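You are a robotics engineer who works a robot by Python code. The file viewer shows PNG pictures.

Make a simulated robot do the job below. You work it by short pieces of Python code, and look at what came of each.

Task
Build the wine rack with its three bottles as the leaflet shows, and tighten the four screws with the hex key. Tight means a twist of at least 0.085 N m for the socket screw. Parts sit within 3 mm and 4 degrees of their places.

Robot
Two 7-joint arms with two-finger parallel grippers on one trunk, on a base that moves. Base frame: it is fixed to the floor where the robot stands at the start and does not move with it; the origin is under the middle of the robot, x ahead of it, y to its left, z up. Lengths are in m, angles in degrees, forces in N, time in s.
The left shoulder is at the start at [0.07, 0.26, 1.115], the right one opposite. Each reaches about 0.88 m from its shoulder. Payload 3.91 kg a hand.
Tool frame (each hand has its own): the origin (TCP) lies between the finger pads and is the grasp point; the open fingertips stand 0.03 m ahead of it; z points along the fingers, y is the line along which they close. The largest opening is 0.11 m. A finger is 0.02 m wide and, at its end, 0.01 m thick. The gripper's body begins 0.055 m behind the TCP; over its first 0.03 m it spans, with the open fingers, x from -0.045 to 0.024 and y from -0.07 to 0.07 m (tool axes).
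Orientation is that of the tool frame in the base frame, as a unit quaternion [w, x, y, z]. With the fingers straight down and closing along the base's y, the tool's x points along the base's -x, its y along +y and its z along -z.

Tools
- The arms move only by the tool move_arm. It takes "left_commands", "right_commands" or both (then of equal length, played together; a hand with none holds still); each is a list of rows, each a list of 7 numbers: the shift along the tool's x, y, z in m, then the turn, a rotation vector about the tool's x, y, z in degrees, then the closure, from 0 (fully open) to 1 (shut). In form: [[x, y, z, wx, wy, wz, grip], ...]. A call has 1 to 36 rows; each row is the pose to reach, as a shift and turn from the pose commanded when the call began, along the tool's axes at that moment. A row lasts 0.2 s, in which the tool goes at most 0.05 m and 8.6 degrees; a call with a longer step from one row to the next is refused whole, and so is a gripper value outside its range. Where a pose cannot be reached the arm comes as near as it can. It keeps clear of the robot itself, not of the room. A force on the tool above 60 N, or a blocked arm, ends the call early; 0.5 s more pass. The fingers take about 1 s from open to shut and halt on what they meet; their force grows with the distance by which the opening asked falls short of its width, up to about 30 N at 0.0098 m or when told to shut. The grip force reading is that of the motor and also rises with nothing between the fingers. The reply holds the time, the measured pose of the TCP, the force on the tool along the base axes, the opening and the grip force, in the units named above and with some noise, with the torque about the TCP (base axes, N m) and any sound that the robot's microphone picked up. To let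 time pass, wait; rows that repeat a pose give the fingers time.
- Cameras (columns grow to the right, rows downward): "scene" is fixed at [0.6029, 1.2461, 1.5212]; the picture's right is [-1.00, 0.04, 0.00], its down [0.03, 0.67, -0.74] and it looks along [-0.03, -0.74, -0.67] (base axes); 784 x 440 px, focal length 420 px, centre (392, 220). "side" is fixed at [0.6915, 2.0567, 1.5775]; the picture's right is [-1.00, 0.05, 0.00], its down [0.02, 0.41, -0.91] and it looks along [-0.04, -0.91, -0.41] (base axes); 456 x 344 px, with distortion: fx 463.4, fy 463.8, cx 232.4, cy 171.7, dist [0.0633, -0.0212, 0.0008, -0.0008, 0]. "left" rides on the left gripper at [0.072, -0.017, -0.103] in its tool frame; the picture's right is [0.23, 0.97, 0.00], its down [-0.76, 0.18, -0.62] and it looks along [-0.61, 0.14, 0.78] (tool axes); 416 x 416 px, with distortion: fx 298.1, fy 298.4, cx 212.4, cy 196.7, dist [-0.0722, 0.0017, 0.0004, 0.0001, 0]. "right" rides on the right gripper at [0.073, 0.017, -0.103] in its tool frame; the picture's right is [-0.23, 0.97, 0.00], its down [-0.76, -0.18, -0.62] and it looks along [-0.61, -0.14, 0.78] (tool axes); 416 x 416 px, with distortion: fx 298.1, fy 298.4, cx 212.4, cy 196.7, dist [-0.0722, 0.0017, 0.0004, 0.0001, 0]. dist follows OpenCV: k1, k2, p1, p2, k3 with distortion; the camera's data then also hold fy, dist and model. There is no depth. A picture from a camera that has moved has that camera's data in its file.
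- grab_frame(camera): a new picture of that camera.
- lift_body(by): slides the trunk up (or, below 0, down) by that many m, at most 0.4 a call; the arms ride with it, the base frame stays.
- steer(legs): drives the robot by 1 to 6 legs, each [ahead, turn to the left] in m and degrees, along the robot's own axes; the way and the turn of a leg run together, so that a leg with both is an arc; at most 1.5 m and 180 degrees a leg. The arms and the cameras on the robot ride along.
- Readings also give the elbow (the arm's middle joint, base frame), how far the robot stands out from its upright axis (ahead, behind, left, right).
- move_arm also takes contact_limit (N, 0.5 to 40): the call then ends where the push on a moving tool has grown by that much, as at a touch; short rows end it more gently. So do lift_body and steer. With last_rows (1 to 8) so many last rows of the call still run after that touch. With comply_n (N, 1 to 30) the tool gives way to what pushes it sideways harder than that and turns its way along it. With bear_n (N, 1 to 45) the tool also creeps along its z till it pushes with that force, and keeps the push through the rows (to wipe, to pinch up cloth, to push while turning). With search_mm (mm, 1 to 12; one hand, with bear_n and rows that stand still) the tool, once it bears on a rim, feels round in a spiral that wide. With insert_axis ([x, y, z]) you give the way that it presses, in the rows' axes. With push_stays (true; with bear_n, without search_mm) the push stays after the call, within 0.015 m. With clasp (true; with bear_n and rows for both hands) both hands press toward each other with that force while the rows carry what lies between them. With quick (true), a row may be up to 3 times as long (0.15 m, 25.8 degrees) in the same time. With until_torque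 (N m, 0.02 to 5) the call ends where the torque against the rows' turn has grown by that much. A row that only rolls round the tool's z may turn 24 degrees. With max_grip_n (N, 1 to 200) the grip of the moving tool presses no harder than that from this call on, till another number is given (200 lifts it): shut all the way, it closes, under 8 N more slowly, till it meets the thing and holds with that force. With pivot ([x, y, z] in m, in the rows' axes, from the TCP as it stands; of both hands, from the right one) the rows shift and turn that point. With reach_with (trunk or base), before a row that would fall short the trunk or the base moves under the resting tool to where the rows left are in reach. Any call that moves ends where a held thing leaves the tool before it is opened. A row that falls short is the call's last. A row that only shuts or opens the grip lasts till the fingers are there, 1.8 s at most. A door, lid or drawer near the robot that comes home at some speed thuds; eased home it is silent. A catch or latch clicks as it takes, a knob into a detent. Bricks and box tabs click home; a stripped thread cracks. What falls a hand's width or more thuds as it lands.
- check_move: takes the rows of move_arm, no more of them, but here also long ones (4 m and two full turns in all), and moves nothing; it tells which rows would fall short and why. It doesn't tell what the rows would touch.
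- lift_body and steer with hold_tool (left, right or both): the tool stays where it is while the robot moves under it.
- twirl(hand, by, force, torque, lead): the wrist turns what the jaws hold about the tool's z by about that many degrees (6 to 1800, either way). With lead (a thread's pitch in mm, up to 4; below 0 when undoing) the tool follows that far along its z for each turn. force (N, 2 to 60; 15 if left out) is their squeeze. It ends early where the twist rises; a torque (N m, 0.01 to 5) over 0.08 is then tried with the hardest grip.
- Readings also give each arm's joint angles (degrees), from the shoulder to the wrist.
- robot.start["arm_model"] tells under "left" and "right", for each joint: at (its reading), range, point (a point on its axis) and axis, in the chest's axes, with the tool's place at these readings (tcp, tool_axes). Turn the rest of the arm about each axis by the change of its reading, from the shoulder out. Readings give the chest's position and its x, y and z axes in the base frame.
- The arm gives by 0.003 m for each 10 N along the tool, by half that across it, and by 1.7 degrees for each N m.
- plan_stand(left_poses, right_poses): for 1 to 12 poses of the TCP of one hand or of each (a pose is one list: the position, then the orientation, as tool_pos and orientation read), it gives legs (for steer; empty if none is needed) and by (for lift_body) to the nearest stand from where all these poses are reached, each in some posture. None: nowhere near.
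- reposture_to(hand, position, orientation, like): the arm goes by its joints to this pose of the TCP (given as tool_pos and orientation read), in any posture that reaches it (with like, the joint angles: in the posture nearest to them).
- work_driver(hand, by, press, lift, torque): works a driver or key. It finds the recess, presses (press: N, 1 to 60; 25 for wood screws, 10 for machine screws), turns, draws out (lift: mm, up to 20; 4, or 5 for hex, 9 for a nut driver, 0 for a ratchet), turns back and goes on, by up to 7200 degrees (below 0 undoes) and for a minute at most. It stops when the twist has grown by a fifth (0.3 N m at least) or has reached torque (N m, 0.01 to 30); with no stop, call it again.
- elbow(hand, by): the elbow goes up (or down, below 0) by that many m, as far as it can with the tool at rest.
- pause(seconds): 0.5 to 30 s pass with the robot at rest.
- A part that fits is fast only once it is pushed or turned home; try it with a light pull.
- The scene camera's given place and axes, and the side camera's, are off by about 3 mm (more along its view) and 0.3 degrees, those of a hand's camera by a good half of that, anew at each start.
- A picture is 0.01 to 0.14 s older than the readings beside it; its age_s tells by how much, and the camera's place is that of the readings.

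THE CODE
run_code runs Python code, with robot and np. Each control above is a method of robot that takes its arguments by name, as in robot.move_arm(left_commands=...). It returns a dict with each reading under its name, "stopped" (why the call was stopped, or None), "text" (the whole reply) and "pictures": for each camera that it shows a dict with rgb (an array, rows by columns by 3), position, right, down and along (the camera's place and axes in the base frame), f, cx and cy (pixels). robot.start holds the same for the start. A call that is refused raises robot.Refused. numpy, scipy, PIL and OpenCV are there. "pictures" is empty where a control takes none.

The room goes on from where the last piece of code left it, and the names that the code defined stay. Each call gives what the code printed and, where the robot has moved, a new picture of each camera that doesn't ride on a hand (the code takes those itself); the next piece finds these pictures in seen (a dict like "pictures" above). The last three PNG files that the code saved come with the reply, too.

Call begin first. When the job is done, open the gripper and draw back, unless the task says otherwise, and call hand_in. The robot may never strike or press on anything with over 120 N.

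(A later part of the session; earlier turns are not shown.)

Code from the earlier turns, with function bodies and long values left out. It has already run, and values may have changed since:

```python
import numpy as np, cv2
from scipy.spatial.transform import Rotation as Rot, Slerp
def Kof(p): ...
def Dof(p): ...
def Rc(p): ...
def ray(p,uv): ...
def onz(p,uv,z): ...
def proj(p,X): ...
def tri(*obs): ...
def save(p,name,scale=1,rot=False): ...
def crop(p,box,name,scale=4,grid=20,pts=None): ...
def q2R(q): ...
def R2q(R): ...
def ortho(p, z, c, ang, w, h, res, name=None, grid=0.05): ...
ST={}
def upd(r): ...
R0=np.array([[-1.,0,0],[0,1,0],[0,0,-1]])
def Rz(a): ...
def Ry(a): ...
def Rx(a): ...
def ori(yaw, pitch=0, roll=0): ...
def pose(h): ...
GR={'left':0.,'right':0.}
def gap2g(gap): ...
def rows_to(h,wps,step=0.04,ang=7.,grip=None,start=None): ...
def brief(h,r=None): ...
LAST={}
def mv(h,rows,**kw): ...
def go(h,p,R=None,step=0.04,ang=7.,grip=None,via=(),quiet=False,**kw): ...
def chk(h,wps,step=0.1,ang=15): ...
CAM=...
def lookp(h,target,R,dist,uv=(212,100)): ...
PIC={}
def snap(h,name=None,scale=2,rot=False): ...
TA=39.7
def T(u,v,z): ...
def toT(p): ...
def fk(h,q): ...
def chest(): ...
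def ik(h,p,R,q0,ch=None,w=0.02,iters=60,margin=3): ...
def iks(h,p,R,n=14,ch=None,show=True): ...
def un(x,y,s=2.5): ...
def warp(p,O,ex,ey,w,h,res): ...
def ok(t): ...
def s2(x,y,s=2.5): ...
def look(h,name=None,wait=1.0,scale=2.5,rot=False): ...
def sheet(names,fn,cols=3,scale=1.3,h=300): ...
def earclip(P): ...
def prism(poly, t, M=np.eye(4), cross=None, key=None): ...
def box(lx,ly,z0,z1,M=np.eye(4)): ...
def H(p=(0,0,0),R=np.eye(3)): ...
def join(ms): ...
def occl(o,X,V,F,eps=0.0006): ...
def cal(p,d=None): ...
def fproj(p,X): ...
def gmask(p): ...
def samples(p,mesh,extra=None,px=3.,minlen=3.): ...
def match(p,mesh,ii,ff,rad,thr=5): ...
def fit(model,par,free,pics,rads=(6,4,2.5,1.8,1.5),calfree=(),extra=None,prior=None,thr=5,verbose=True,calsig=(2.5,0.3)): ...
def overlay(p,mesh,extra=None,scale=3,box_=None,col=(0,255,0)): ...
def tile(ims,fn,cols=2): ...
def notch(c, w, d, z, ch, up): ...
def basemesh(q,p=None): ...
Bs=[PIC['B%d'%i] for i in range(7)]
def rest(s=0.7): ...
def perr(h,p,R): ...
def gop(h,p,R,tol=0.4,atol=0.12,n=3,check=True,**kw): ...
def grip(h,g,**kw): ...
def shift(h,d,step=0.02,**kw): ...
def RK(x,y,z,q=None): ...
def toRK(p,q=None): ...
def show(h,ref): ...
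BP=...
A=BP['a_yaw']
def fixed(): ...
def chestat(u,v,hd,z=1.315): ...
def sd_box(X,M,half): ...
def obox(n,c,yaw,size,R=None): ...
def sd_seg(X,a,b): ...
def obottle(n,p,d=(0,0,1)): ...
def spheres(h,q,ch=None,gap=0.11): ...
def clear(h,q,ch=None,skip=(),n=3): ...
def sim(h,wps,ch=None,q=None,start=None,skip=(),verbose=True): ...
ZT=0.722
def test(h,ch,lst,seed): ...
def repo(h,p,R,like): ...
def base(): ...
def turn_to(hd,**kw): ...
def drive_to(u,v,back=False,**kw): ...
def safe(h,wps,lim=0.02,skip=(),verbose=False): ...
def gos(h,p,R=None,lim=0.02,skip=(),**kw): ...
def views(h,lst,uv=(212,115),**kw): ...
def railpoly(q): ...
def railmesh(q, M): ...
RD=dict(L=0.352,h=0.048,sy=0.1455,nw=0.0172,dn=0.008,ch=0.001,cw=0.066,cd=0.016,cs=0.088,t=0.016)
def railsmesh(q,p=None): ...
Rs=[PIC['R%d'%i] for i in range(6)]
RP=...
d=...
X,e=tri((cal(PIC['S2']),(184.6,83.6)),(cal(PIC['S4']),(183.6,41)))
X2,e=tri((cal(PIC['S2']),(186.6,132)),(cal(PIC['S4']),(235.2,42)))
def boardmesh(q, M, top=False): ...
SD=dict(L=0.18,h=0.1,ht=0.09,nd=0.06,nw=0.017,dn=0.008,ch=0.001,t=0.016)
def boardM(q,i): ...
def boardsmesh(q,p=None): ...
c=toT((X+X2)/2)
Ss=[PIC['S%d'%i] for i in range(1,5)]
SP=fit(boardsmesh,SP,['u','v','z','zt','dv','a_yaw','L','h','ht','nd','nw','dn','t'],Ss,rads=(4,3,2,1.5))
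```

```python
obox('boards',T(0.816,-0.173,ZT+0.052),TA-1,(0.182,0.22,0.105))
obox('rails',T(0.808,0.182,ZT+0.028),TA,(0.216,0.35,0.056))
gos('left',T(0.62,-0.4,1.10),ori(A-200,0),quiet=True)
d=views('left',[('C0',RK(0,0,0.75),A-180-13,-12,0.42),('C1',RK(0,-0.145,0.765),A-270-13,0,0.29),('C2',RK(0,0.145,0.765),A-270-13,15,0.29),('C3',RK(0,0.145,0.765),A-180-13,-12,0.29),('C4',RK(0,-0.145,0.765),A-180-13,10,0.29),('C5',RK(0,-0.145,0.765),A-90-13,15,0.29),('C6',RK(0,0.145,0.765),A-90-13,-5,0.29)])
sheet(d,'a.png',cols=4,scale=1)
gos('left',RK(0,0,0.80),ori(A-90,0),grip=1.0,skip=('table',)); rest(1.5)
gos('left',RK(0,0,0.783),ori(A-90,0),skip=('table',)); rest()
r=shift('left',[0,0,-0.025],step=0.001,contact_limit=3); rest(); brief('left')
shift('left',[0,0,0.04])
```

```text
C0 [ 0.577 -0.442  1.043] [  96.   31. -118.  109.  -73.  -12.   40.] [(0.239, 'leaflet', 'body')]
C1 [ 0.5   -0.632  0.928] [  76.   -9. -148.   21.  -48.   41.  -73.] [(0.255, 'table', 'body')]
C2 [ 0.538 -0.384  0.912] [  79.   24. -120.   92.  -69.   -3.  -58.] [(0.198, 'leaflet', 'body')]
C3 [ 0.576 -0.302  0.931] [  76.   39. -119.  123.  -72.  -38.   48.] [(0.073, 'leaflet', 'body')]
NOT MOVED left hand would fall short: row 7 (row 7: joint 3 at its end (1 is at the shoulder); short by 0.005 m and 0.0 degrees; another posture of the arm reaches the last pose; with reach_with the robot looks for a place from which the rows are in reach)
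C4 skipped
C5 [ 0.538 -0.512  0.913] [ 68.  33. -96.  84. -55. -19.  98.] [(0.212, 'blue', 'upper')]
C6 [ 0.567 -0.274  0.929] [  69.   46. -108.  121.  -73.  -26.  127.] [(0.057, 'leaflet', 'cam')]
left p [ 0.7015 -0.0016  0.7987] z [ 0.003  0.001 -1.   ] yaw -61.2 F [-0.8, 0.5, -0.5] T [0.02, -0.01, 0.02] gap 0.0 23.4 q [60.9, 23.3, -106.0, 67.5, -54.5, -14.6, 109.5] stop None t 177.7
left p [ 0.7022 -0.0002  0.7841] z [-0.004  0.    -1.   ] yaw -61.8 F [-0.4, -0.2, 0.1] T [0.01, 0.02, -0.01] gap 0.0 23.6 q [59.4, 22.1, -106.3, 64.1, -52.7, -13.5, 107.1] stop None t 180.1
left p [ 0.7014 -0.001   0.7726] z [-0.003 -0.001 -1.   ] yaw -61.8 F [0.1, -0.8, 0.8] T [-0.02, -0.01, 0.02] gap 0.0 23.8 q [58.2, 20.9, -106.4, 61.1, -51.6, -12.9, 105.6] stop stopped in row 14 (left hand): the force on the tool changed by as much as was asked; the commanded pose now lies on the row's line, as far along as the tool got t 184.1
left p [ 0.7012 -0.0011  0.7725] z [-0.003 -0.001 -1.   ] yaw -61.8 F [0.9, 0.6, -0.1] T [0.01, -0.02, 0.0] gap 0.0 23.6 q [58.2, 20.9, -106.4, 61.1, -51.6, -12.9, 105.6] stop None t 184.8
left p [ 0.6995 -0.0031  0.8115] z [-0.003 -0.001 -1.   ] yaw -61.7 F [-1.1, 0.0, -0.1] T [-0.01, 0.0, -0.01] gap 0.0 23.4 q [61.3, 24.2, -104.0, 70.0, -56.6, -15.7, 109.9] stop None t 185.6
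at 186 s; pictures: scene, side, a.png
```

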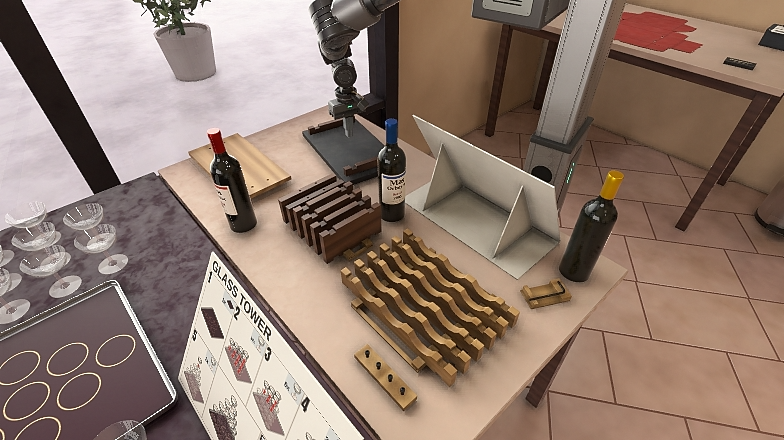

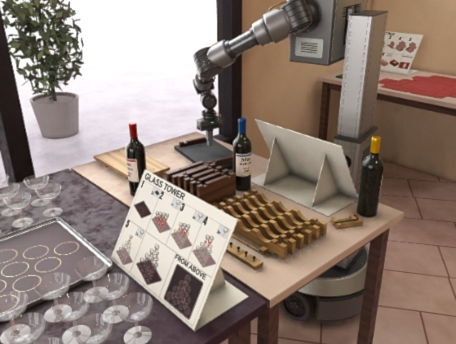

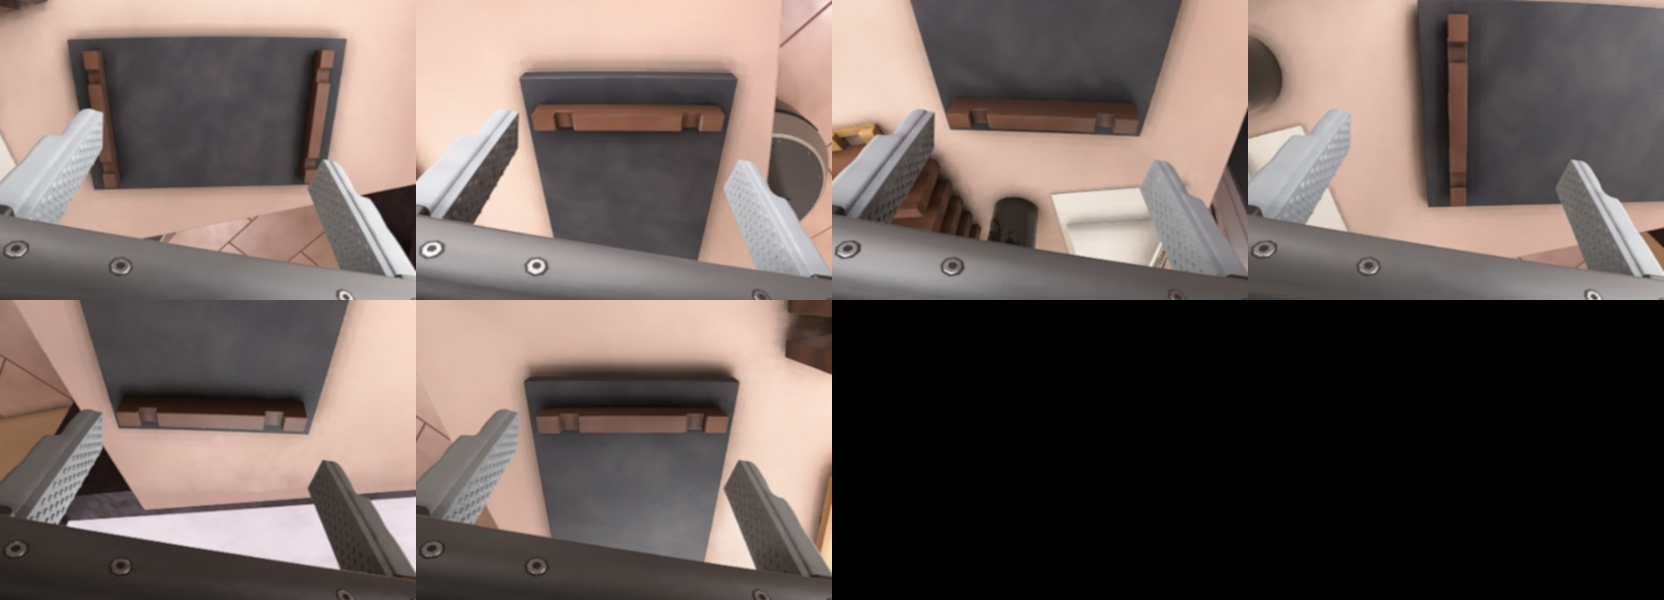

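```python
Cs=[PIC[n] for n in('C0','C1','C2','C3','C5','C6')]
BP.update(z=0.7425,sy=0.145,nd=0.06,Lf=0.18,tf=0.016,dn=0.008,nw=0.017,tb=0.02)
BL=fit(basemesh,BP,['x','y','a_yaw','D','W','hf','tb'],Cs,rads=(5,3,2,1.5),calfree=['left'])
BR=fit(basemesh,BP,['x','y','a_yaw','D','W','hf','tb'],Bs,rads=(4,3,2,1.5),calfree=['right'])
BP=fit(basemesh,BL,['x','y','a_yaw','D','W','hf','tb','sy','nd','Lf','nw','dn','tf'],Cs+Bs,rads=(3,2,1.5),calfree=['left','right'])
for p in Cs+Bs:
    q=fit(basemesh,BP,['x','y','a_yaw'],[p],rads=(3,2),verbose=False); print(p['hand'],(Rz(A).T@np.array([q['x']-BP['x'],q['y']-BP['y'],0])*1000).round(2),round(q['a_yaw']-BP['a_yaw'],2))
RP=fit(railsmesh,RP,['u','v','z','du','a_yaw','L','h','cw','cd','cs','t','nw','dn','sy'],Rs,rads=(4,3,2,1.5))
SP=fit(boardsmesh,SP,['u','v','z','zt','dv','a_yaw','L','h','ht','nd','nw','dn','t'],Ss,rads=(4,3,2,1.5))
```

```text
fit x=0.7000(+-0.05) y=-0.0011(+-0.04) a_yaw=28.8278(+-0.02) D=0.2086(+-0.15) W=0.3580(+-0.14) hf=0.0262(+-0.11) tb=0.0233(+-0.40)
  n/med [(437, 0.12), (421, 0.37), (350, 0.19), (329, 0.4), (302, 0.17), (398, 0.19)] {'left': array([ 1.84, -0.31, -1.32,  0.23, -0.22, -0.49])}
fit x=0.7005(+-0.04) y=-0.0009(+-0.04) a_yaw=28.4483(+-0.02) D=0.2091(+-0.19) W=0.3579(+-0.16) hf=0.0259(+-0.16) tb=0.0233(+-0.63)
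  n/med [(439, 0.18), (264, 0.53), (364, 0.21), (405, 0.46), (175, 0.92), (358, 0.2), (443, 0.22)] {'right': array([-1.65,  0.2 ,  2.23, -0.14,  0.25,  0.32])}
fit x=0.7001(+-0.03) y=-0.0011(+-0.02) a_yaw=28.6376(+-0.01) D=0.2090(+-0.14) W=0.3580(+-0.10) hf=0.0255(+-0.10) tb=0.0242(+-0.34) sy=0.1453(+-0.03) nd=0.0600(+-0.08) Lf=0.1802(+-0.20) nw=0.0169(+-0.14) dn=0.0077(+-0.16) tf=0.0162(+-0.05)
  n/med [(436, 0.13), (425, 0.25), (357, 0.13), (324, 0.41), (302, 0.17), (386, 0.36), (442, 0.18), (265, 0.34), (367, 0.14), (410, 0.23), (206, 1.09), (347, 0.51), (445, 0.21)] {'left': array([ 0.74, -0.67, -2.  ,  0.18, -0.17, -0.31]), 'right': array([-1.41, -0.39,  2.3 , -0.22,  0.26,  0.16])}
left [-0.01 -0.03  0.  ] 0.03
left [-0.92 -0.18  0.  ] 0.14
left [0.05 0.1  0.  ] 0.01
left [-0.28  0.5   0.  ] -0.06
left [0.24 0.17 0.  ] -0.05
left [-1.42 -0.31  0.  ] 0.07
right [-0.01  0.1   0.  ] -0.03
right [ 1.07 -0.18  0.  ] -0.04
right [-0.11 -0.13  0.  ] 0.06
right [-0.1  0.1  0. ] -0.1
right [1.05 1.45 0.  ] -0.15
right [ 0.98 -0.58  0.  ] -0.13
right [-0.08  0.22  0.  ] -0.01
fit u=0.8077(+-0.02) v=0.1829(+-0.05) z=0.7759(+-0.08) du=0.0398(+-0.02) a_yaw=-0.3040(+-0.01) L=0.3488(+-0.19) h=0.0456(+-0.19) cw=0.0667(+-0.12) cd=0.0189(+-0.15) cs=0.0880(+-0.07) t=0.0161(+-0.04) nw=0.0161(+-0.14) dn=0.0082(+-0.15) sy=0.1447(+-0.07)
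  n/med [(1026, 0.26), (1037, 0.48), (992, 0.31), (752, 0.74), (649, 0.25), (999, 0.19)] {}
fit u=0.8155(+-0.07) v=-0.1720(+-0.03) z=0.8228(+-0.11) zt=0.8070(+-0.12) dv=0.0402(+-0.02) a_yaw=-0.8848(+-0.03) L=0.1811(+-0.16) h=0.0939(+-0.65) ht=0.0800(+-0.57) nd=0.0604(+-0.09) nw=0.0160(+-0.18) dn=0.0079(+-0.21) t=0.0165(+-0.05)
  n/med [(500, 1.22), (710, 0.26), (956, 0.26), (792, 0.23)] {}
at 186 s; pictures: none, as the robot has not moved
```

```python
BP=dict(BP); A=BP['a_yaw']
RD.update(L=0.35,h=0.045,sy=0.145,nw=0.017,cw=0.0667,cd=0.019,cs=0.088,t=0.016); RP.update(RD); RP['du']=0.04
SD.update(L=0.18,h=0.095,ht=0.08); SP.update(SD); SP['dv']=0.04
def railM(q,i): return H(T(q['u']+(i-2.5)*q['du']+q.get('u%d'%i,0),q['v']+q.get('v%d'%i,0)-np.sin(np.radians(-q['a_yaw']))*(i-2.5)*q['du'],q['z']),Rz(TA-90+q['a_yaw']+q.get('a_%d'%i,0)))
def railsmesh(q,p=None): return join([railmesh(q,railM(q,i)) for i in q.get('have',range(6))])
RP=fit(railsmesh,RP,['u','v','z','a_yaw'],Rs,rads=(3,2,1.5))
gos('left',T(0.62,-0.42,1.14),ori(TA-130,0),via=[(RK(0,0,0.95),ori(A-90,0))],grip=gap2g(0.03),quiet=True)
turn_to(-28); rest()
M=railM(RP,0); yw=TA-90+RP['a_yaw']
gos('left',M[:3,3]+[0,0,0.12],ori(yw),via=[(T(0.74,0.18,1.10),ori(yw))],quiet=True)
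gop('left',M[:3,3]+[0,0,0.075],ori(yw),tol=0.8,atol=0.3,n=1)
p=look('left','P0',scale=0)
q=fit(railsmesh,RP,['u','v','a_yaw'],[p],rads=(5,3,2))
overlay(p,railsmesh(q),scale=2.5).save('a.png')
```

```text
fit u=0.8077(+-0.02) v=0.1830(+-0.04) z=0.7752(+-0.06) a_yaw=-0.3121(+-0.01)
  n/med [(1028, 0.3), (1030, 0.39), (978, 0.51), (772, 0.45), (640, 0.27), (1000, 0.3)] {}
base [  0.197  -0.015 -29.4  ] None
err mm [0.55 0.91 0.95] deg [ 0.15  0.05 -0.05]
left p [0.4267 0.5924 0.8492] z [ 0.001 -0.003 -1.   ] yaw -50.6 F [0.1, 0.4, 0.8] T [0.02, 0.03, 0.01] gap 0.0299 0.0 q [67.2, 58.9, -121.4, 103.3, -41.4, -21.6, 67.3] stop None t 197.7
fit u=0.8090(+-0.03) v=0.1818(+-0.05) a_yaw=-0.2026(+-0.03)
  n/med [(786, 0.23)] {}
at 199 s; pictures: scene, side, a.png
```

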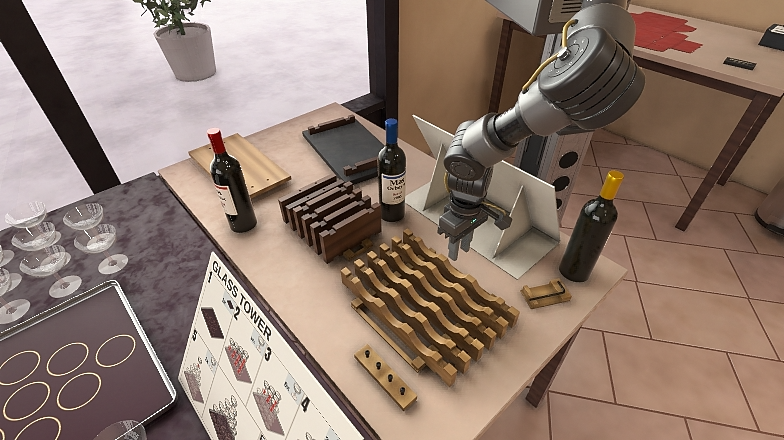

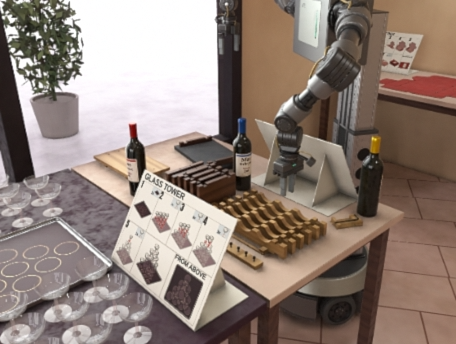

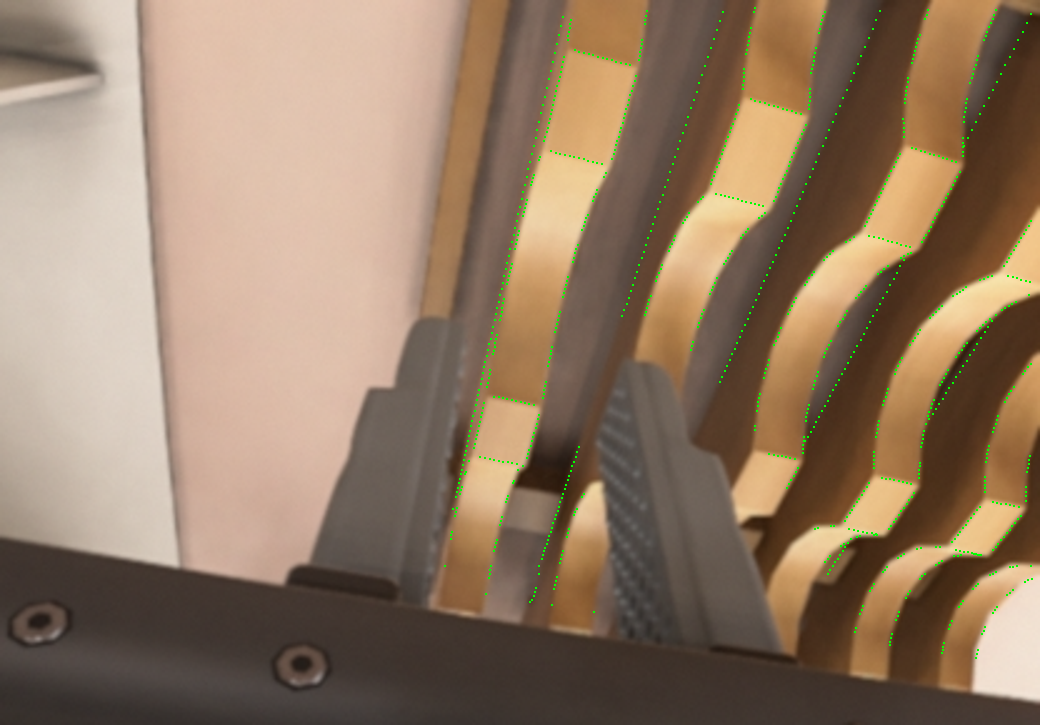

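```python
M=railM(q,0); yw=TA-90+q['a_yaw']; tp=M[:3,3]
grip('left',gap2g(0.026))
gop('left',tp+[0,0,0.02],ori(yw),tol=0.7,atol=0.3,n=2,skip=('rails','table'))
r=go('left',tp+[0,0,-0.011],ori(yw),step=0.005,contact_limit=5); rest(); brief('left'); print(perr('left',tp+[0,0,-0.011],ori(yw)))
assert not r['stopped']
grip('left',1.0); rest(); brief('left')
p=look('left','P1',scale=0)
r=shift('left',[0,0,0.03],step=0.005); rest(); brief('left')
p2=look('left','P2',scale=0)
sheet(['P1','P2'],'a.png',2,2)
```

```text
err mm [-1.07 -0.84  1.75] deg [0.15 0.05 0.17]
left p [0.4302 0.5939 0.7934] z [ 0.001 -0.003 -1.   ] yaw -50.7 F [0.2, 0.8, -0.5] T [-0.02, 0.0, 0.01] gap 0.0257 0.1 q [61.0, 53.4, -122.7, 93.0, -33.8, -19.2, 64.0] stop None t 204.2
left p [0.4277 0.5935 0.7667] z [-0.     0.004 -1.   ] yaw -50.1 F [0.5, -0.2, -0.5] T [0.01, 0.01, -0.01] gap 0.0257 0.1 q [57.2, 50.5, -122.2, 87.6, -31.0, -18.4, 63.2] stop None t 205.9
left p [0.4276 0.5936 0.7665] z [-0.     0.004 -1.   ] yaw -50.1 F [-1.2, 0.1, -0.4] T [0.02, 0.01, -0.03] gap 0.0257 0.0 q [57.2, 50.5, -122.2, 87.6, -31.0, -18.4, 63.2] stop None t 206.6
(array([ 1.5257, -0.5412, -2.3456]), array([-0.2562, -0.0059, -0.448 ]))
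left p [0.4276 0.5937 0.7665] z [-0.001  0.003 -1.   ] yaw -50.1 F [-0.8, 0.0, 1.2] T [-0.01, 0.0, -0.04] gap 0.0157 29.8 q [57.2, 50.5, -122.2, 87.6, -31.0, -18.4, 63.2] stop None t 207.9
left p [0.4294 0.5906 0.7951] z [-0.     0.004 -1.   ] yaw -50.0 F [0.1, 0.6, -0.5] T [0.0, 0.0, -0.02] gap 0.0157 29.9 q [60.4, 53.5, -121.3, 93.7, -34.9, -20.4, 64.7] stop None t 210.5
left p [0.4294 0.5907 0.795 ] z [-0.     0.004 -1.   ] yaw -50.0 F [0.1, -1.0, -0.7] T [0.03, -0.01, 0.01] gap 0.0157 30.1 q [60.4, 53.5, -121.3, 93.7, -34.9, -20.4, 64.7] stop None t 211.2
at 212 s; pictures: scene, side, a.png
```

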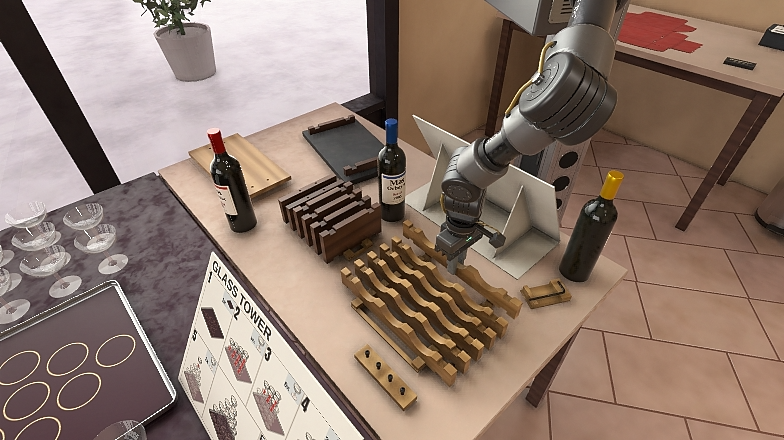

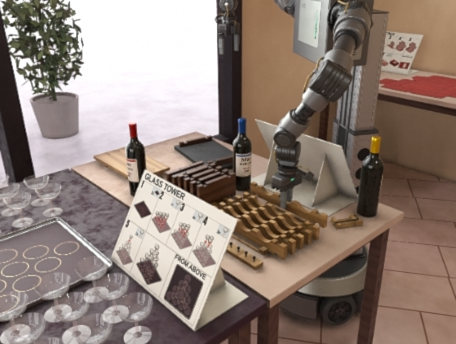

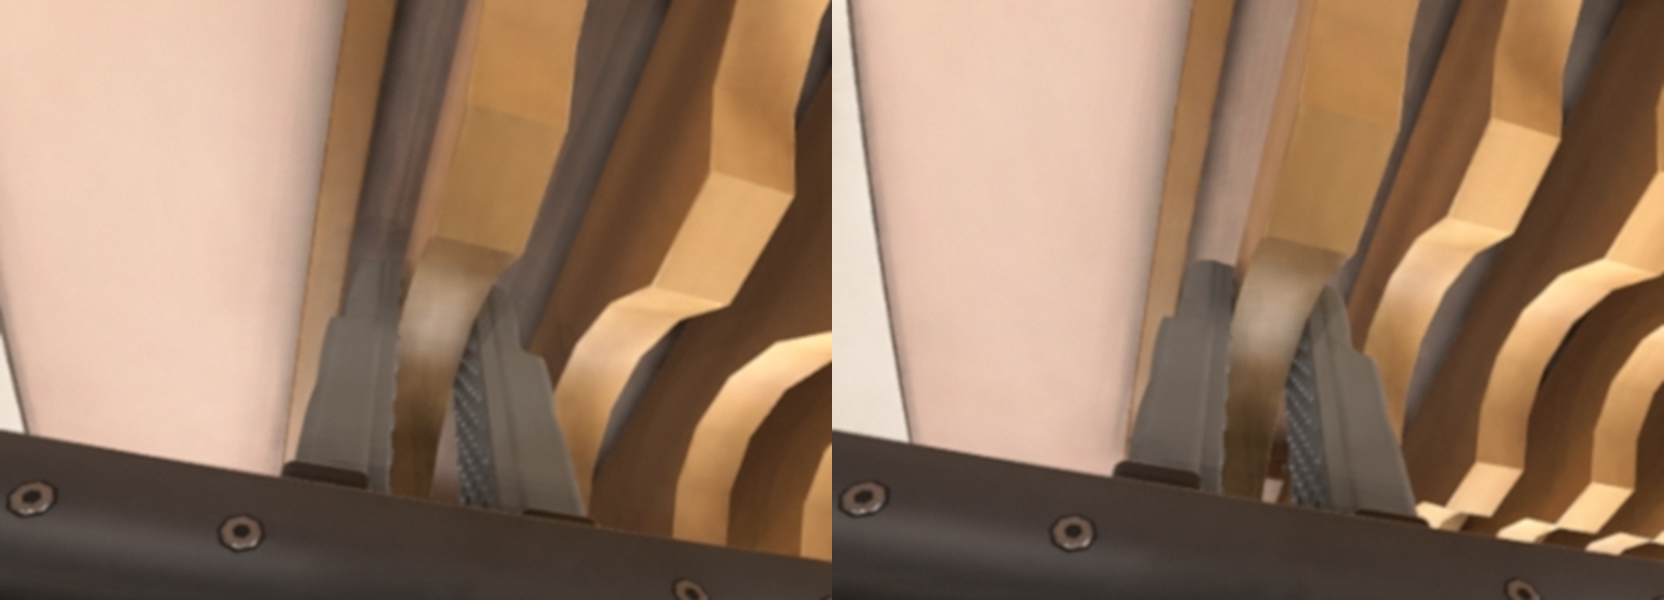

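```python
def toolH(p): return H(*p['tool'])
def held(q): return H((q['hx'],q['hy'],q['hz']),Rz(q['a_z'])@Ry(q['a_y'])@Rx(q['a_x'])@R0)
def heldpar(Mt,M):
    G=np.linalg.inv(Mt)@M; e=Rot.from_matrix(G[:3,:3]@R0.T).as_euler('ZYX',degrees=True)
    return dict(hx=G[0,3],hy=G[1,3],hz=G[2,3],a_z=e[0],a_y=e[1],a_x=e[2])
HP=heldpar(toolH(PIC['P1']),M); print({k:round(v,4) for k,v in HP.items()})
def heldrail(q,p): return railmesh(RD,toolH(p)@held(q))
heldrail.perpic=True
h2=fit(heldrail,HP,['hx','hy','hz','a_z'],[PIC['P2']],rads=(6,4,2,2),thr=3)
qq=fit(railsmesh,dict(q,have=range(1,6)),['u','v','z','a_yaw'],[PIC['P1']],rads=(6,4,2,2),extra=heldrail(h2,PIC['P1']))
overlay(PIC['P2'],heldrail(h2,PIC['P2']),scale=2.5).save('a.png')
lib6=r'''
CMD={}
def cmd(h):
    if h not in CMD: CMD[h]=pose(h)
    return CMD[h]
def sync(h,a=1.0):
    p,R=cmd(h);pm,Rm=pose(h)
    CMD[h]=(p+a*(pm-p),R@Rot.from_rotvec(a*Rot.from_matrix(R.T@Rm).as_rotvec()).as_matrix())
def mv(h,rows,**kw):
    p,R=cmd(h)
    r=upd(robot.move_arm(**{h+'_commands':rows},**kw)); GR[h]=rows[-1][6]; LAST['r']=r
    w=rows[-1];CMD[h]=(p+R@np.array(w[:3]),R@Rot.from_rotvec(w[3:6],degrees=True).as_matrix())
    if r['stopped'] or any(k in kw for k in('bear_n','comply_n','reach_with','pivot')): sync(h)
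    elif np.linalg.norm(pose(h)[0]-CMD[h][0])>0.012: print('far from command',pose(h)[0]-CMD[h][0]); sync(h)
    for k in r:
        if 'sound' in k or 'hear' in k: print('SOUND',k,r[k])
    return r
_rows_to=rows_to if '_rows_to' not in globals() else _rows_to
def rows_to(h,wps,step=0.04,ang=7.,grip=None,start=None): return _rows_to(h,wps,step,ang,grip,cmd(h) if start is None else start)
def go(h,p,R=None,step=0.04,ang=7.,grip=None,via=(),quiet=False,**kw):
    wps=[(np.array(a,float),b) for a,b in via]+[(np.array(p,float),R)]
    p0,Ra=cmd(h);rows=rows_to(h,wps,step,ang,grip)
    W=[(p0+Ra@np.array(w[:3]),Ra@Rot.from_rotvec(w[3:6],degrees=True).as_matrix()) for w in rows];g=rows[0][6]
    while W:
        p0,Ra=cmd(h);part=[]
        for P_,R_ in W[:36]:
            rv=Rot.from_matrix(Ra.T@R_).as_rotvec(degrees=True)
            if np.linalg.norm(rv)>170 and part: break
            part.append([*map(float,Ra.T@(P_-p0)),*map(float,rv),g])
        W=W[len(part):];r=mv(h,part,**kw)
        if r['stopped']: break
    if not quiet or r['stopped']: brief(h)
    return r
def shift(h,d,step=0.02,**kw):
    p,R=cmd(h); return go(h,p+np.array(d),R,step=step,**kw)
def gop(h,p,R,tol=0.6,atol=0.25,n=3,check=True,gain=0.5,**kw):
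    (gos if check else go)(h,p,R,quiet=True,**kw); rest()
    for i in range(n):
        e,a=perr(h,p,R)
        if np.abs(e).max()<tol and np.abs(a).max()<atol: break
        sync(h,gain); go(h,p,R,quiet=True); rest()
    e,a=perr(h,p,R); print('err mm',e.round(2),'deg',a.round(2),'n',i)
def turn_to(hd,**kw):
    d=hd-base()[2]; r=upd(robot.steer(legs=[[0,float(d)]],**kw)); print('base',np.round(base(),3),r['stopped']); rest(1); CMD.clear(); return r
def drive(d,**kw):
    r=upd(robot.steer(legs=[[float(d),0]],**kw)); print('base',np.round(base(),3),r['stopped']); rest(1); CMD.clear(); return r
def lift(d,**kw):
    r=upd(robot.lift_body(by=float(d),**kw)); print('chest z',ST['chest position'][2],r['stopped']); rest(1); CMD.clear(); return r
def repo(h,p,R,like):
    r=upd(robot.reposture_to(hand=h,position=[float(x) for x in p],orientation=R2q(R),like=[float(x) for x in like])); brief(h); rest(); CMD.pop(h,None); return r
def dev(h):
    e,a=perr(h,*cmd(h)); print('meas-cmd',(-e).round(2),(-a).round(2))
'''
open('lib6.py','w').write(lib6); exec(lib6)
RP['have']=[1,2,3,4,5]
shift('left',[0,0,0.08],quiet=True); rest(); dev('left')
gos('left',T(0.76,0.17,1.13),ori(TA-90),quiet=True); rest(); dev('left')
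turn_to(-78)
print(toT(pose('left')[0]),toT(pose('right')[0]))
sim('left',[(RK(0.06,0,1.1),ori(A-90)),(RK(0.06,0,0.8),ori(A-90))])
```

```text
{'hx': np.float64(-0.0014), 'hy': np.float64(0.0008), 'hz': np.float64(-0.0087), 'a_z': np.float64(0.448), 'a_y': np.float64(-0.1528), 'a_x': np.float64(0.0542)}
fit hx=0.0025(+-0.16) hy=-0.0000(+-0.13) hz=-0.0115(+-0.37) a_z=-0.0450(+-0.14)
  n/med [(131, 0.12)] {}
fit u=0.8084(+-0.14) v=0.1830(+-0.07) z=0.7739(+-0.19) a_yaw=-0.3117(+-0.05)
  n/med [(268, 0.22)] {}
meas-cmd [ 1.4  3.  -1.8] [-0.06  0.15  0.1 ]
meas-cmd [-1.25  3.24 -3.4 ] [-0.26  0.25 -0.11]
base [  0.196  -0.017 -78.5  ] None
[ 0.7066 -0.3221  1.1271] [-0.137  -0.4558  1.2014]
  -> [ 0.597 -0.46   1.1  ] [ 103.   40. -115.  104.  -72.    5.  131.] elb [ 0.74 -0.29  1.44] marg 8 err 0.0 (0.234, 'blue', 'body')
  -> [ 0.597 -0.46   0.8  ] [  64.   29. -111.   66.  -50.   -8.  106.] elb [ 0.68 -0.3   1.22] marg 14 err 0.0 (0.129, 'table', 'body')
at 221 s; pictures: scene, side, a.png
```

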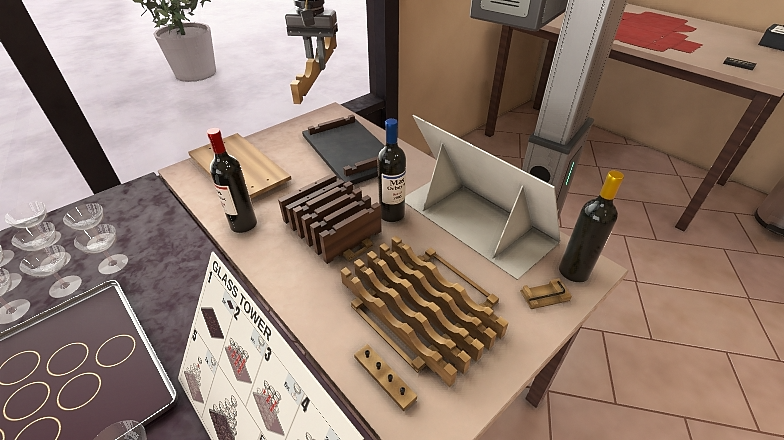

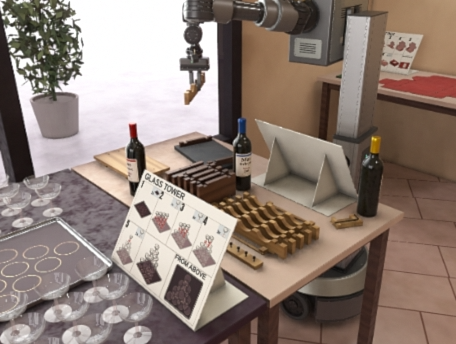

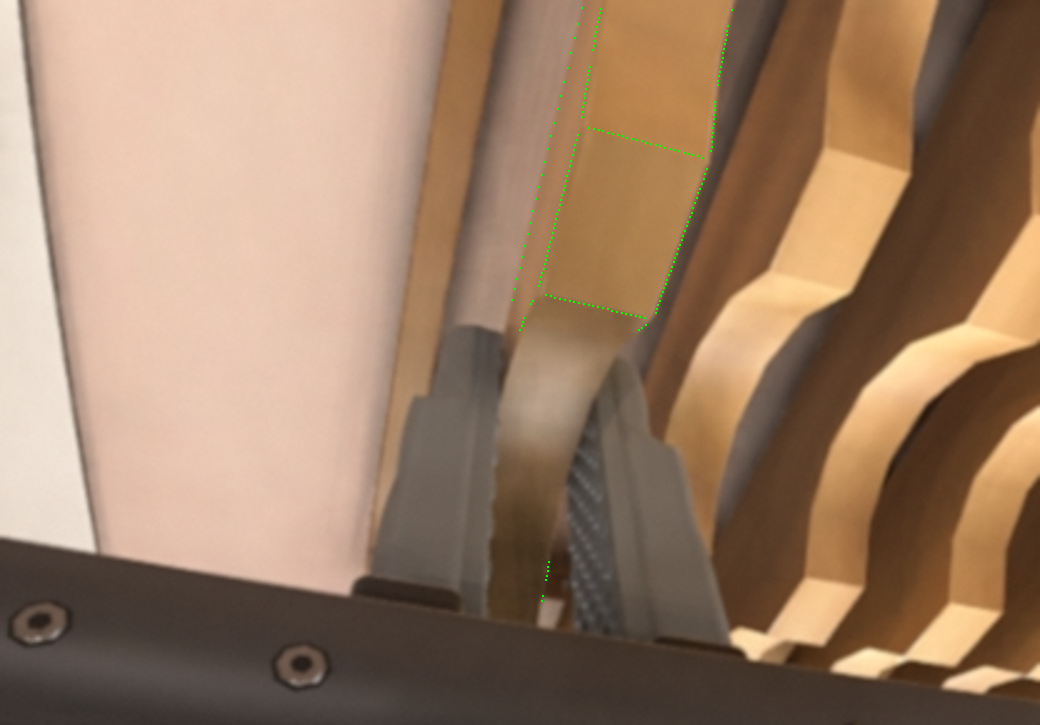

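```python
def viewpose(h,tg,az,el,d,top,uv=(212,100),roll=0):
    # look at tg along azimuth az, el degrees below level; top: camera above the fingers
    c,M=CAM[h]; dt=M@np.array([(uv[0]-212.4)/298,(uv[1]-196.7)/298,1]); dt/=np.linalg.norm(dt)
    rt=M[:,0]-dt*(dt@M[:,0]); rt/=np.linalg.norm(rt)
    dw=Rz(az)@np.array([np.cos(np.radians(el)),0,-np.sin(np.radians(el))]); rw=Rz(az)@np.array([0,-1. if top else 1.,0])
    rw=Rot.from_rotvec(dw*np.radians(roll)).apply(rw)
    R=np.array([dw,rw,np.cross(dw,rw)]).T@np.array([dt,rt,np.cross(dt,rt)])
    return np.array(tg)-R@(c+dt*d),R
for az in (-25,0,25):
  for el in (25,45):
    for top in (0,1):
        p,R=viewpose('right',RK(0.03,0,0.79),A+az,el,0.42,top)
        out=iks('right',p,R,n=6,show=False)
        print(az,el,top,toT(p).round(2),[(list(q.round(0).astype(int)),round(m)) for q,pts,m in sorted(out,key=lambda o:-o[2])[:2]].__repr__().replace('np.int64',''))
```

```text
-25 25 0 [ 0.36 -0.3   0.95] [([(58), (-1), (-117), (113), (-23), (-78), (100)], 22), ([(-8), (-5), (-64), (112), (47), (-60), (-48)], 18)]
-25 25 1 [ 0.34 -0.29  0.89] [([(-27), (-9), (-22), (88), (-24), (11), (141)], 14)]
-25 45 0 [ 0.42 -0.34  1.02] [([(21), (-12), (-67), (105), (19), (-103), (-4)], 11), ([(14), (-16), (-53), (105), (-16), (-103), (13)], 7)]
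-25 45 1 [ 0.38 -0.32  0.98] [([(-10), (1), (-60), (112), (23), (-36), (151)], 21)]
0 25 0 [ 0.32 -0.4   0.95] [([(49), (23), (-90), (109), (-28), (-39), (54)], 35)]
0 25 1 [ 0.29 -0.4   0.89] [([(-3), (1), (-8), (77), (-60), (4), (153)], 19), ([(29), (26), (-97), (83), (25), (17), (-155)], 17)]
0 45 0 [ 0.38 -0.42  1.02] [([(79), (-1), (-100), (99), (-60), (-24), (102)], 22), ([(15), (-19), (-40), (103), (22), (-105), (-59)], 4)]
0 45 1 [ 0.34 -0.41  0.98] [([(42), (26), (-93), (108), (2), (-24), (-147)], 25)]
25 25 0 [ 0.32 -0.52  0.95] [([(63), (18), (-92), (79), (-39), (4), (36)], 41), ([(50), (16), (-66), (75), (-58), (-6), (22)], 26)]
25 25 1 [ 0.29 -0.52  0.89] [([(45), (10), (-110), (34), (32), (61), (-122)], 32), ([(46), (-17), (78), (25), (44), (-99), (-8)], 6)]
25 45 0 [ 0.39 -0.5   1.02] [([(81), (1), (-99), (78), (-56), (-1), (60)], 24)]
25 45 1 [ 0.34 -0.51  0.98] [([(65), (20), (-108), (79), (-6), (22), (-136)], 36)]
at 221 s; pictures: none, as the robot has not moved
```

```python
ZF=0.7425+0.0255   # top of the feet
HP.update(hx=0.0005,hy=0.0,hz=-0.008,a_z=0.0,a_x=0.0)
def target(M,hp):
    X=M@np.linalg.inv(held(hp)); return X[:3,3],X[:3,:3]
def railgoal(tier,s,dz=0,q=None):
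    q=q or BP; return H(RK(0.06*s,0,ZF-0.016+0.045+0.108*tier+dz,q),Rz(q['a_yaw']-90))
p,R=target(railgoal(0,1,0.031),HP)
gos('left',RK(0.06,0,1.08),R,quiet=True)
gop('left',p,R,skip=('table',)); brief('left')
po,Ro=viewpose('right',RK(0.06,0,0.785),A+5,36,0.42,0,uv=(208,90))
print(toT(po)); 
sim('right',[(T(0.15,-0.52,1.08),ori(TA+20,10)),(po,Ro)])
gos('right',po,Ro,via=[(T(0.15,-0.52,1.08),ori(TA+20,10))],grip=0.97)
O=look('right','O',scale=0)
def scn(q,p): 
    return join([basemesh(q),railmesh(RD,H(RK(q['rx'],q['ry'],q['rz'],q),Rz(q['a_yaw']-90+q['a_r'])@Ry(q['a_p'])))])
Mh=H(*pose('left'))@held(HP); r_=toRK(Mh[:3,3]); print(r_)
q0=dict(BP,rx=r_[0],ry=r_[1],rz=r_[2],a_r=0,a_p=0)
overlay(O,scn(q0,O),scale=3).save('a.png')
```

```text
err mm [0.04 0.56 0.1 ] deg [-0.22  0.15 -0.02] n 2
left p [0.7529 0.0267 0.8199] z [ 0.001  0.006 -1.   ] yaw -61.3 F [0.5, 0.0, -0.8] T [0.0, -0.03, -0.01] gap 0.0157 30.1 q [70.5, 28.2, -122.0, 71.3, -46.1, -4.4, 114.2] stop None t 228.1
[ 0.3788 -0.4349  0.9904]
  -> [ 0.15 -0.52  1.08] [  98.   26. -111.  108.  -61.    4.   73.] elb [-0.11 -0.51  1.42] marg 6 err 0.0 (0.451, 'table', 'body')
  -> [ 0.379 -0.435  0.99 ] [  72.    8. -101.   99.  -41.  -26.   79.] elb [ 0.   -0.49  1.26] marg 25 err 0.0 (0.287, 'leaflet', 'body')
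right p [ 0.5686 -0.0915  0.9928] z [ 0.473  0.323 -0.82 ] yaw 45.0 F [-0.2, 0.4, 0.5] T [0.03, -0.03, 0.01] gap 0.0042 0.1 q [77.7, 6.0, -110.7, 99.8, -34.0, -24.3, 84.2] stop None t 232.3
[ 0.0598 -0.0005  0.8278]
at 233 s; pictures: scene, side, a.png
```

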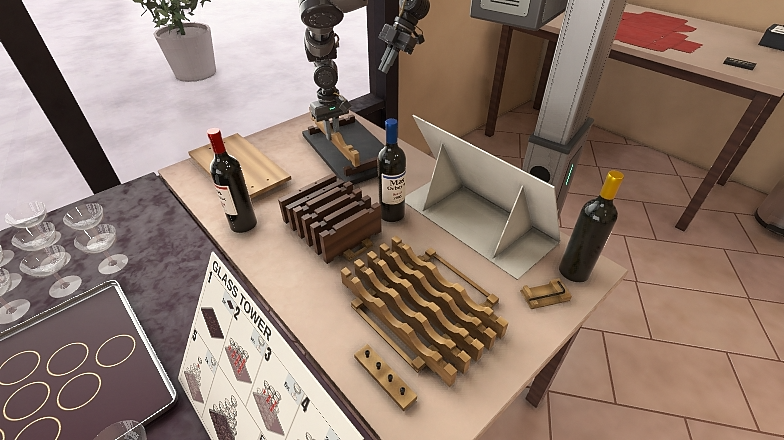

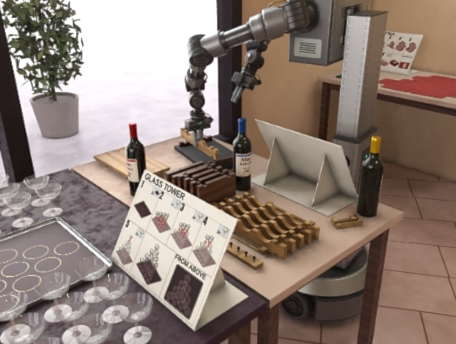

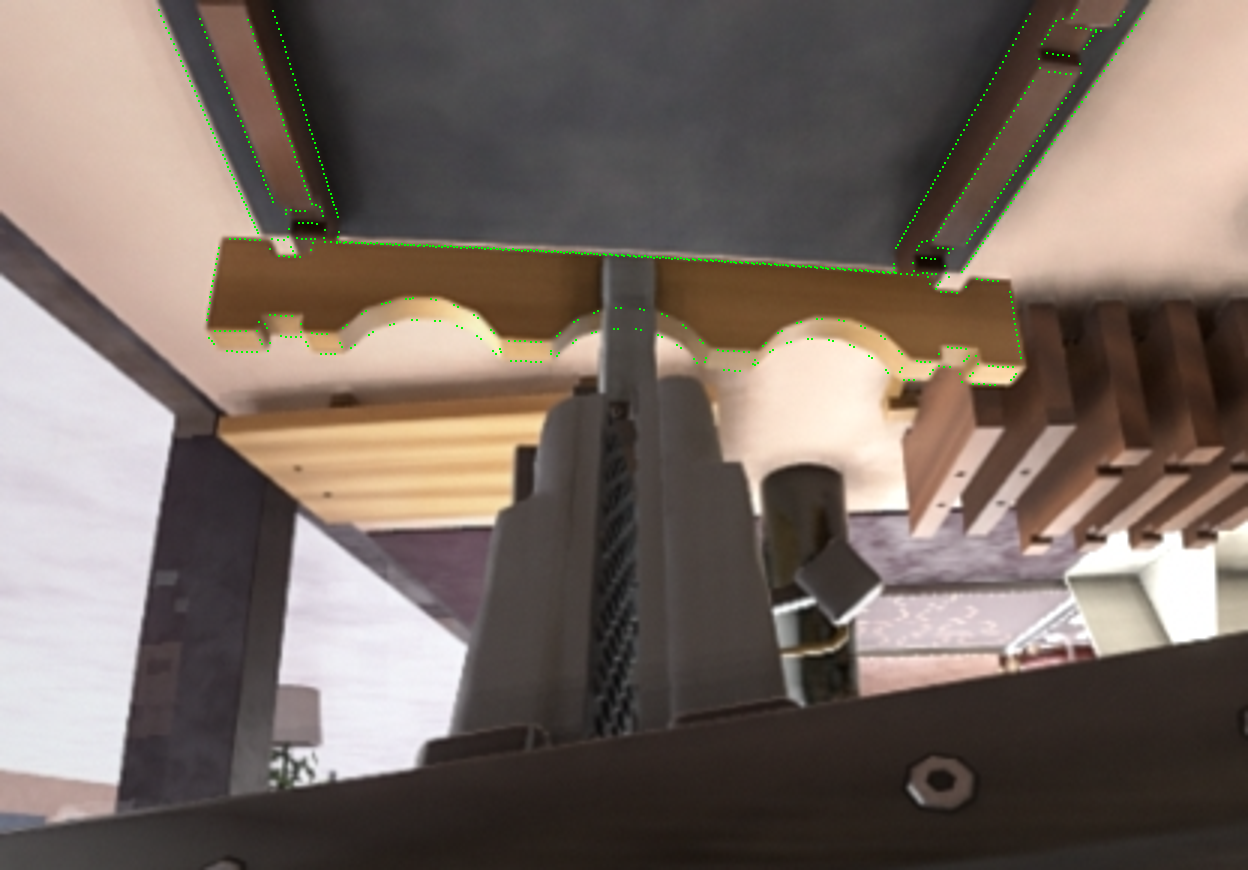

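```python
q1=fit(scn,q0,['x','y','a_yaw','rx','ry','rz','a_r','a_p'],[O],rads=(3,2,1.5))
q1=fit(scn,q0,['x','y','a_yaw','rx','ry','a_r','a_p'],[O],rads=(3,2,1.5))
tile([overlay(O,scn(q1,O),scale=8,box_=(60,55,130,125)),overlay(O,scn(q1,O),scale=8,box_=(280,65,350,135))],'a.png')
```

```text
fit x=0.7001(+-0.18) y=-0.0014(+-0.15) a_yaw=29.0640(+-0.10) rx=0.0587(+-0.38) ry=-0.0001(+-0.30) rz=0.8281(+-0.23) a_r=-0.1162(+-0.22) a_p=0.2073(+-0.13)
  n/med [(544, 0.2)] {}
fit x=0.7001(+-0.18) y=-0.0014(+-0.15) a_yaw=29.0527(+-0.09) rx=0.0592(+-0.23) ry=-0.0001(+-0.30) a_r=-0.0628(+-0.23) a_p=0.2267(+-0.14)
  n/med [(546, 0.21)] {}
at 233 s; pictures: a.png
```

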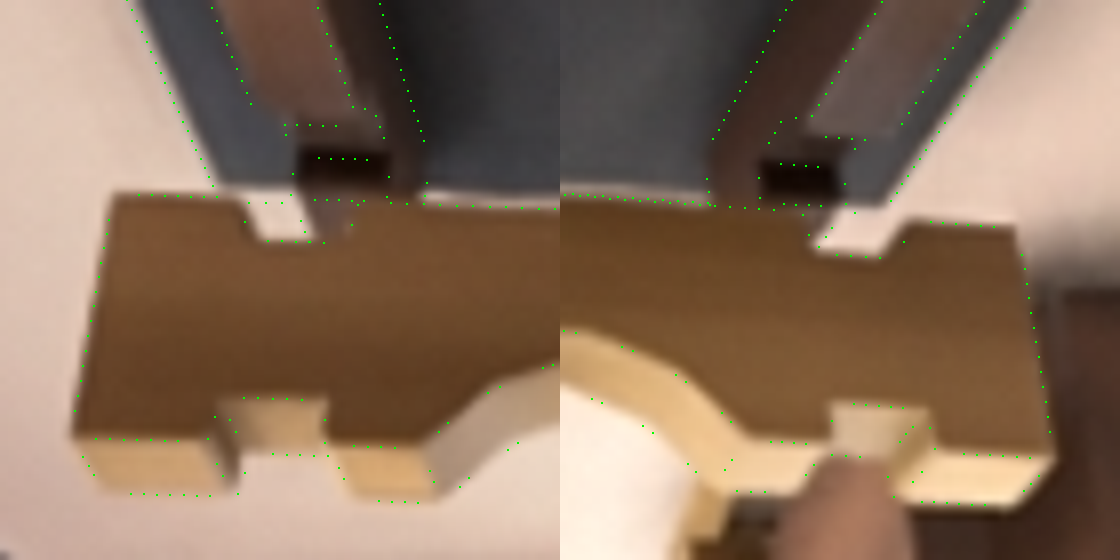

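```python
p,R=target(railgoal(0,1,0),HP); print(p)
pc,Rc_=cmd('left')
r=shift('left',Rz(A)@np.array([0.0004,0.0002,-0.034]),step=0.002,contact_limit=6); rest(); brief('left'); print(perr('left',p,R))
O=look('right','O',scale=0)
Mh=H(*pose('left'))@held(HP); r_=toRK(Mh[:3,3]); print(r_)
q0=dict(q1,rx=r_[0],ry=r_[1],rz=r_[2],a_r=0,a_p=0)
q1=fit(scn,q0,['x','y','a_yaw','rx','ry','rz','a_r','a_p'],[O],rads=(3,2,1.5))
tile([crop(O,(60,35,140,115),None,8,0).rotate(180),crop(O,(270,45,350,125),None,8,0).rotate(180)],'a.png')
```

```text
[0.7529 0.0273 0.789 ]
left p [0.753  0.028  0.7892] z [-0.002  0.004 -1.   ] yaw -61.3 F [3.2, -0.5, 3.2] T [0.11, -0.04, -0.03] gap 0.0157 29.6 q [66.4, 25.7, -122.1, 64.0, -43.4, -2.5, 111.2] stop None t 237.3
left p [0.753  0.028  0.7892] z [-0.002  0.004 -1.   ] yaw -61.3 F [0.7, 0.9, 5.4] T [-0.29, -0.21, -0.11] gap 0.0157 30.2 q [66.4, 25.8, -122.0, 64.0, -43.4, -2.6, 111.2] stop None t 238.0
(array([-0.0578, -0.7355, -0.2013]), array([-0.0815, -0.0654, -0.0246]))
[0.0604 0.0006 0.7972]
fit x=0.7006(+-0.47) y=-0.0005(+-0.33) a_yaw=29.6553(+-0.18) rx=0.0588(+-0.64) ry=-0.0006(+-0.39) rz=0.7967(+-0.25) a_r=-0.9097(+-0.28) a_p=0.0748(+-0.16)
  n/med [(411, 0.17)] {}
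at 239 s; pictures: scene, side, a.png
```

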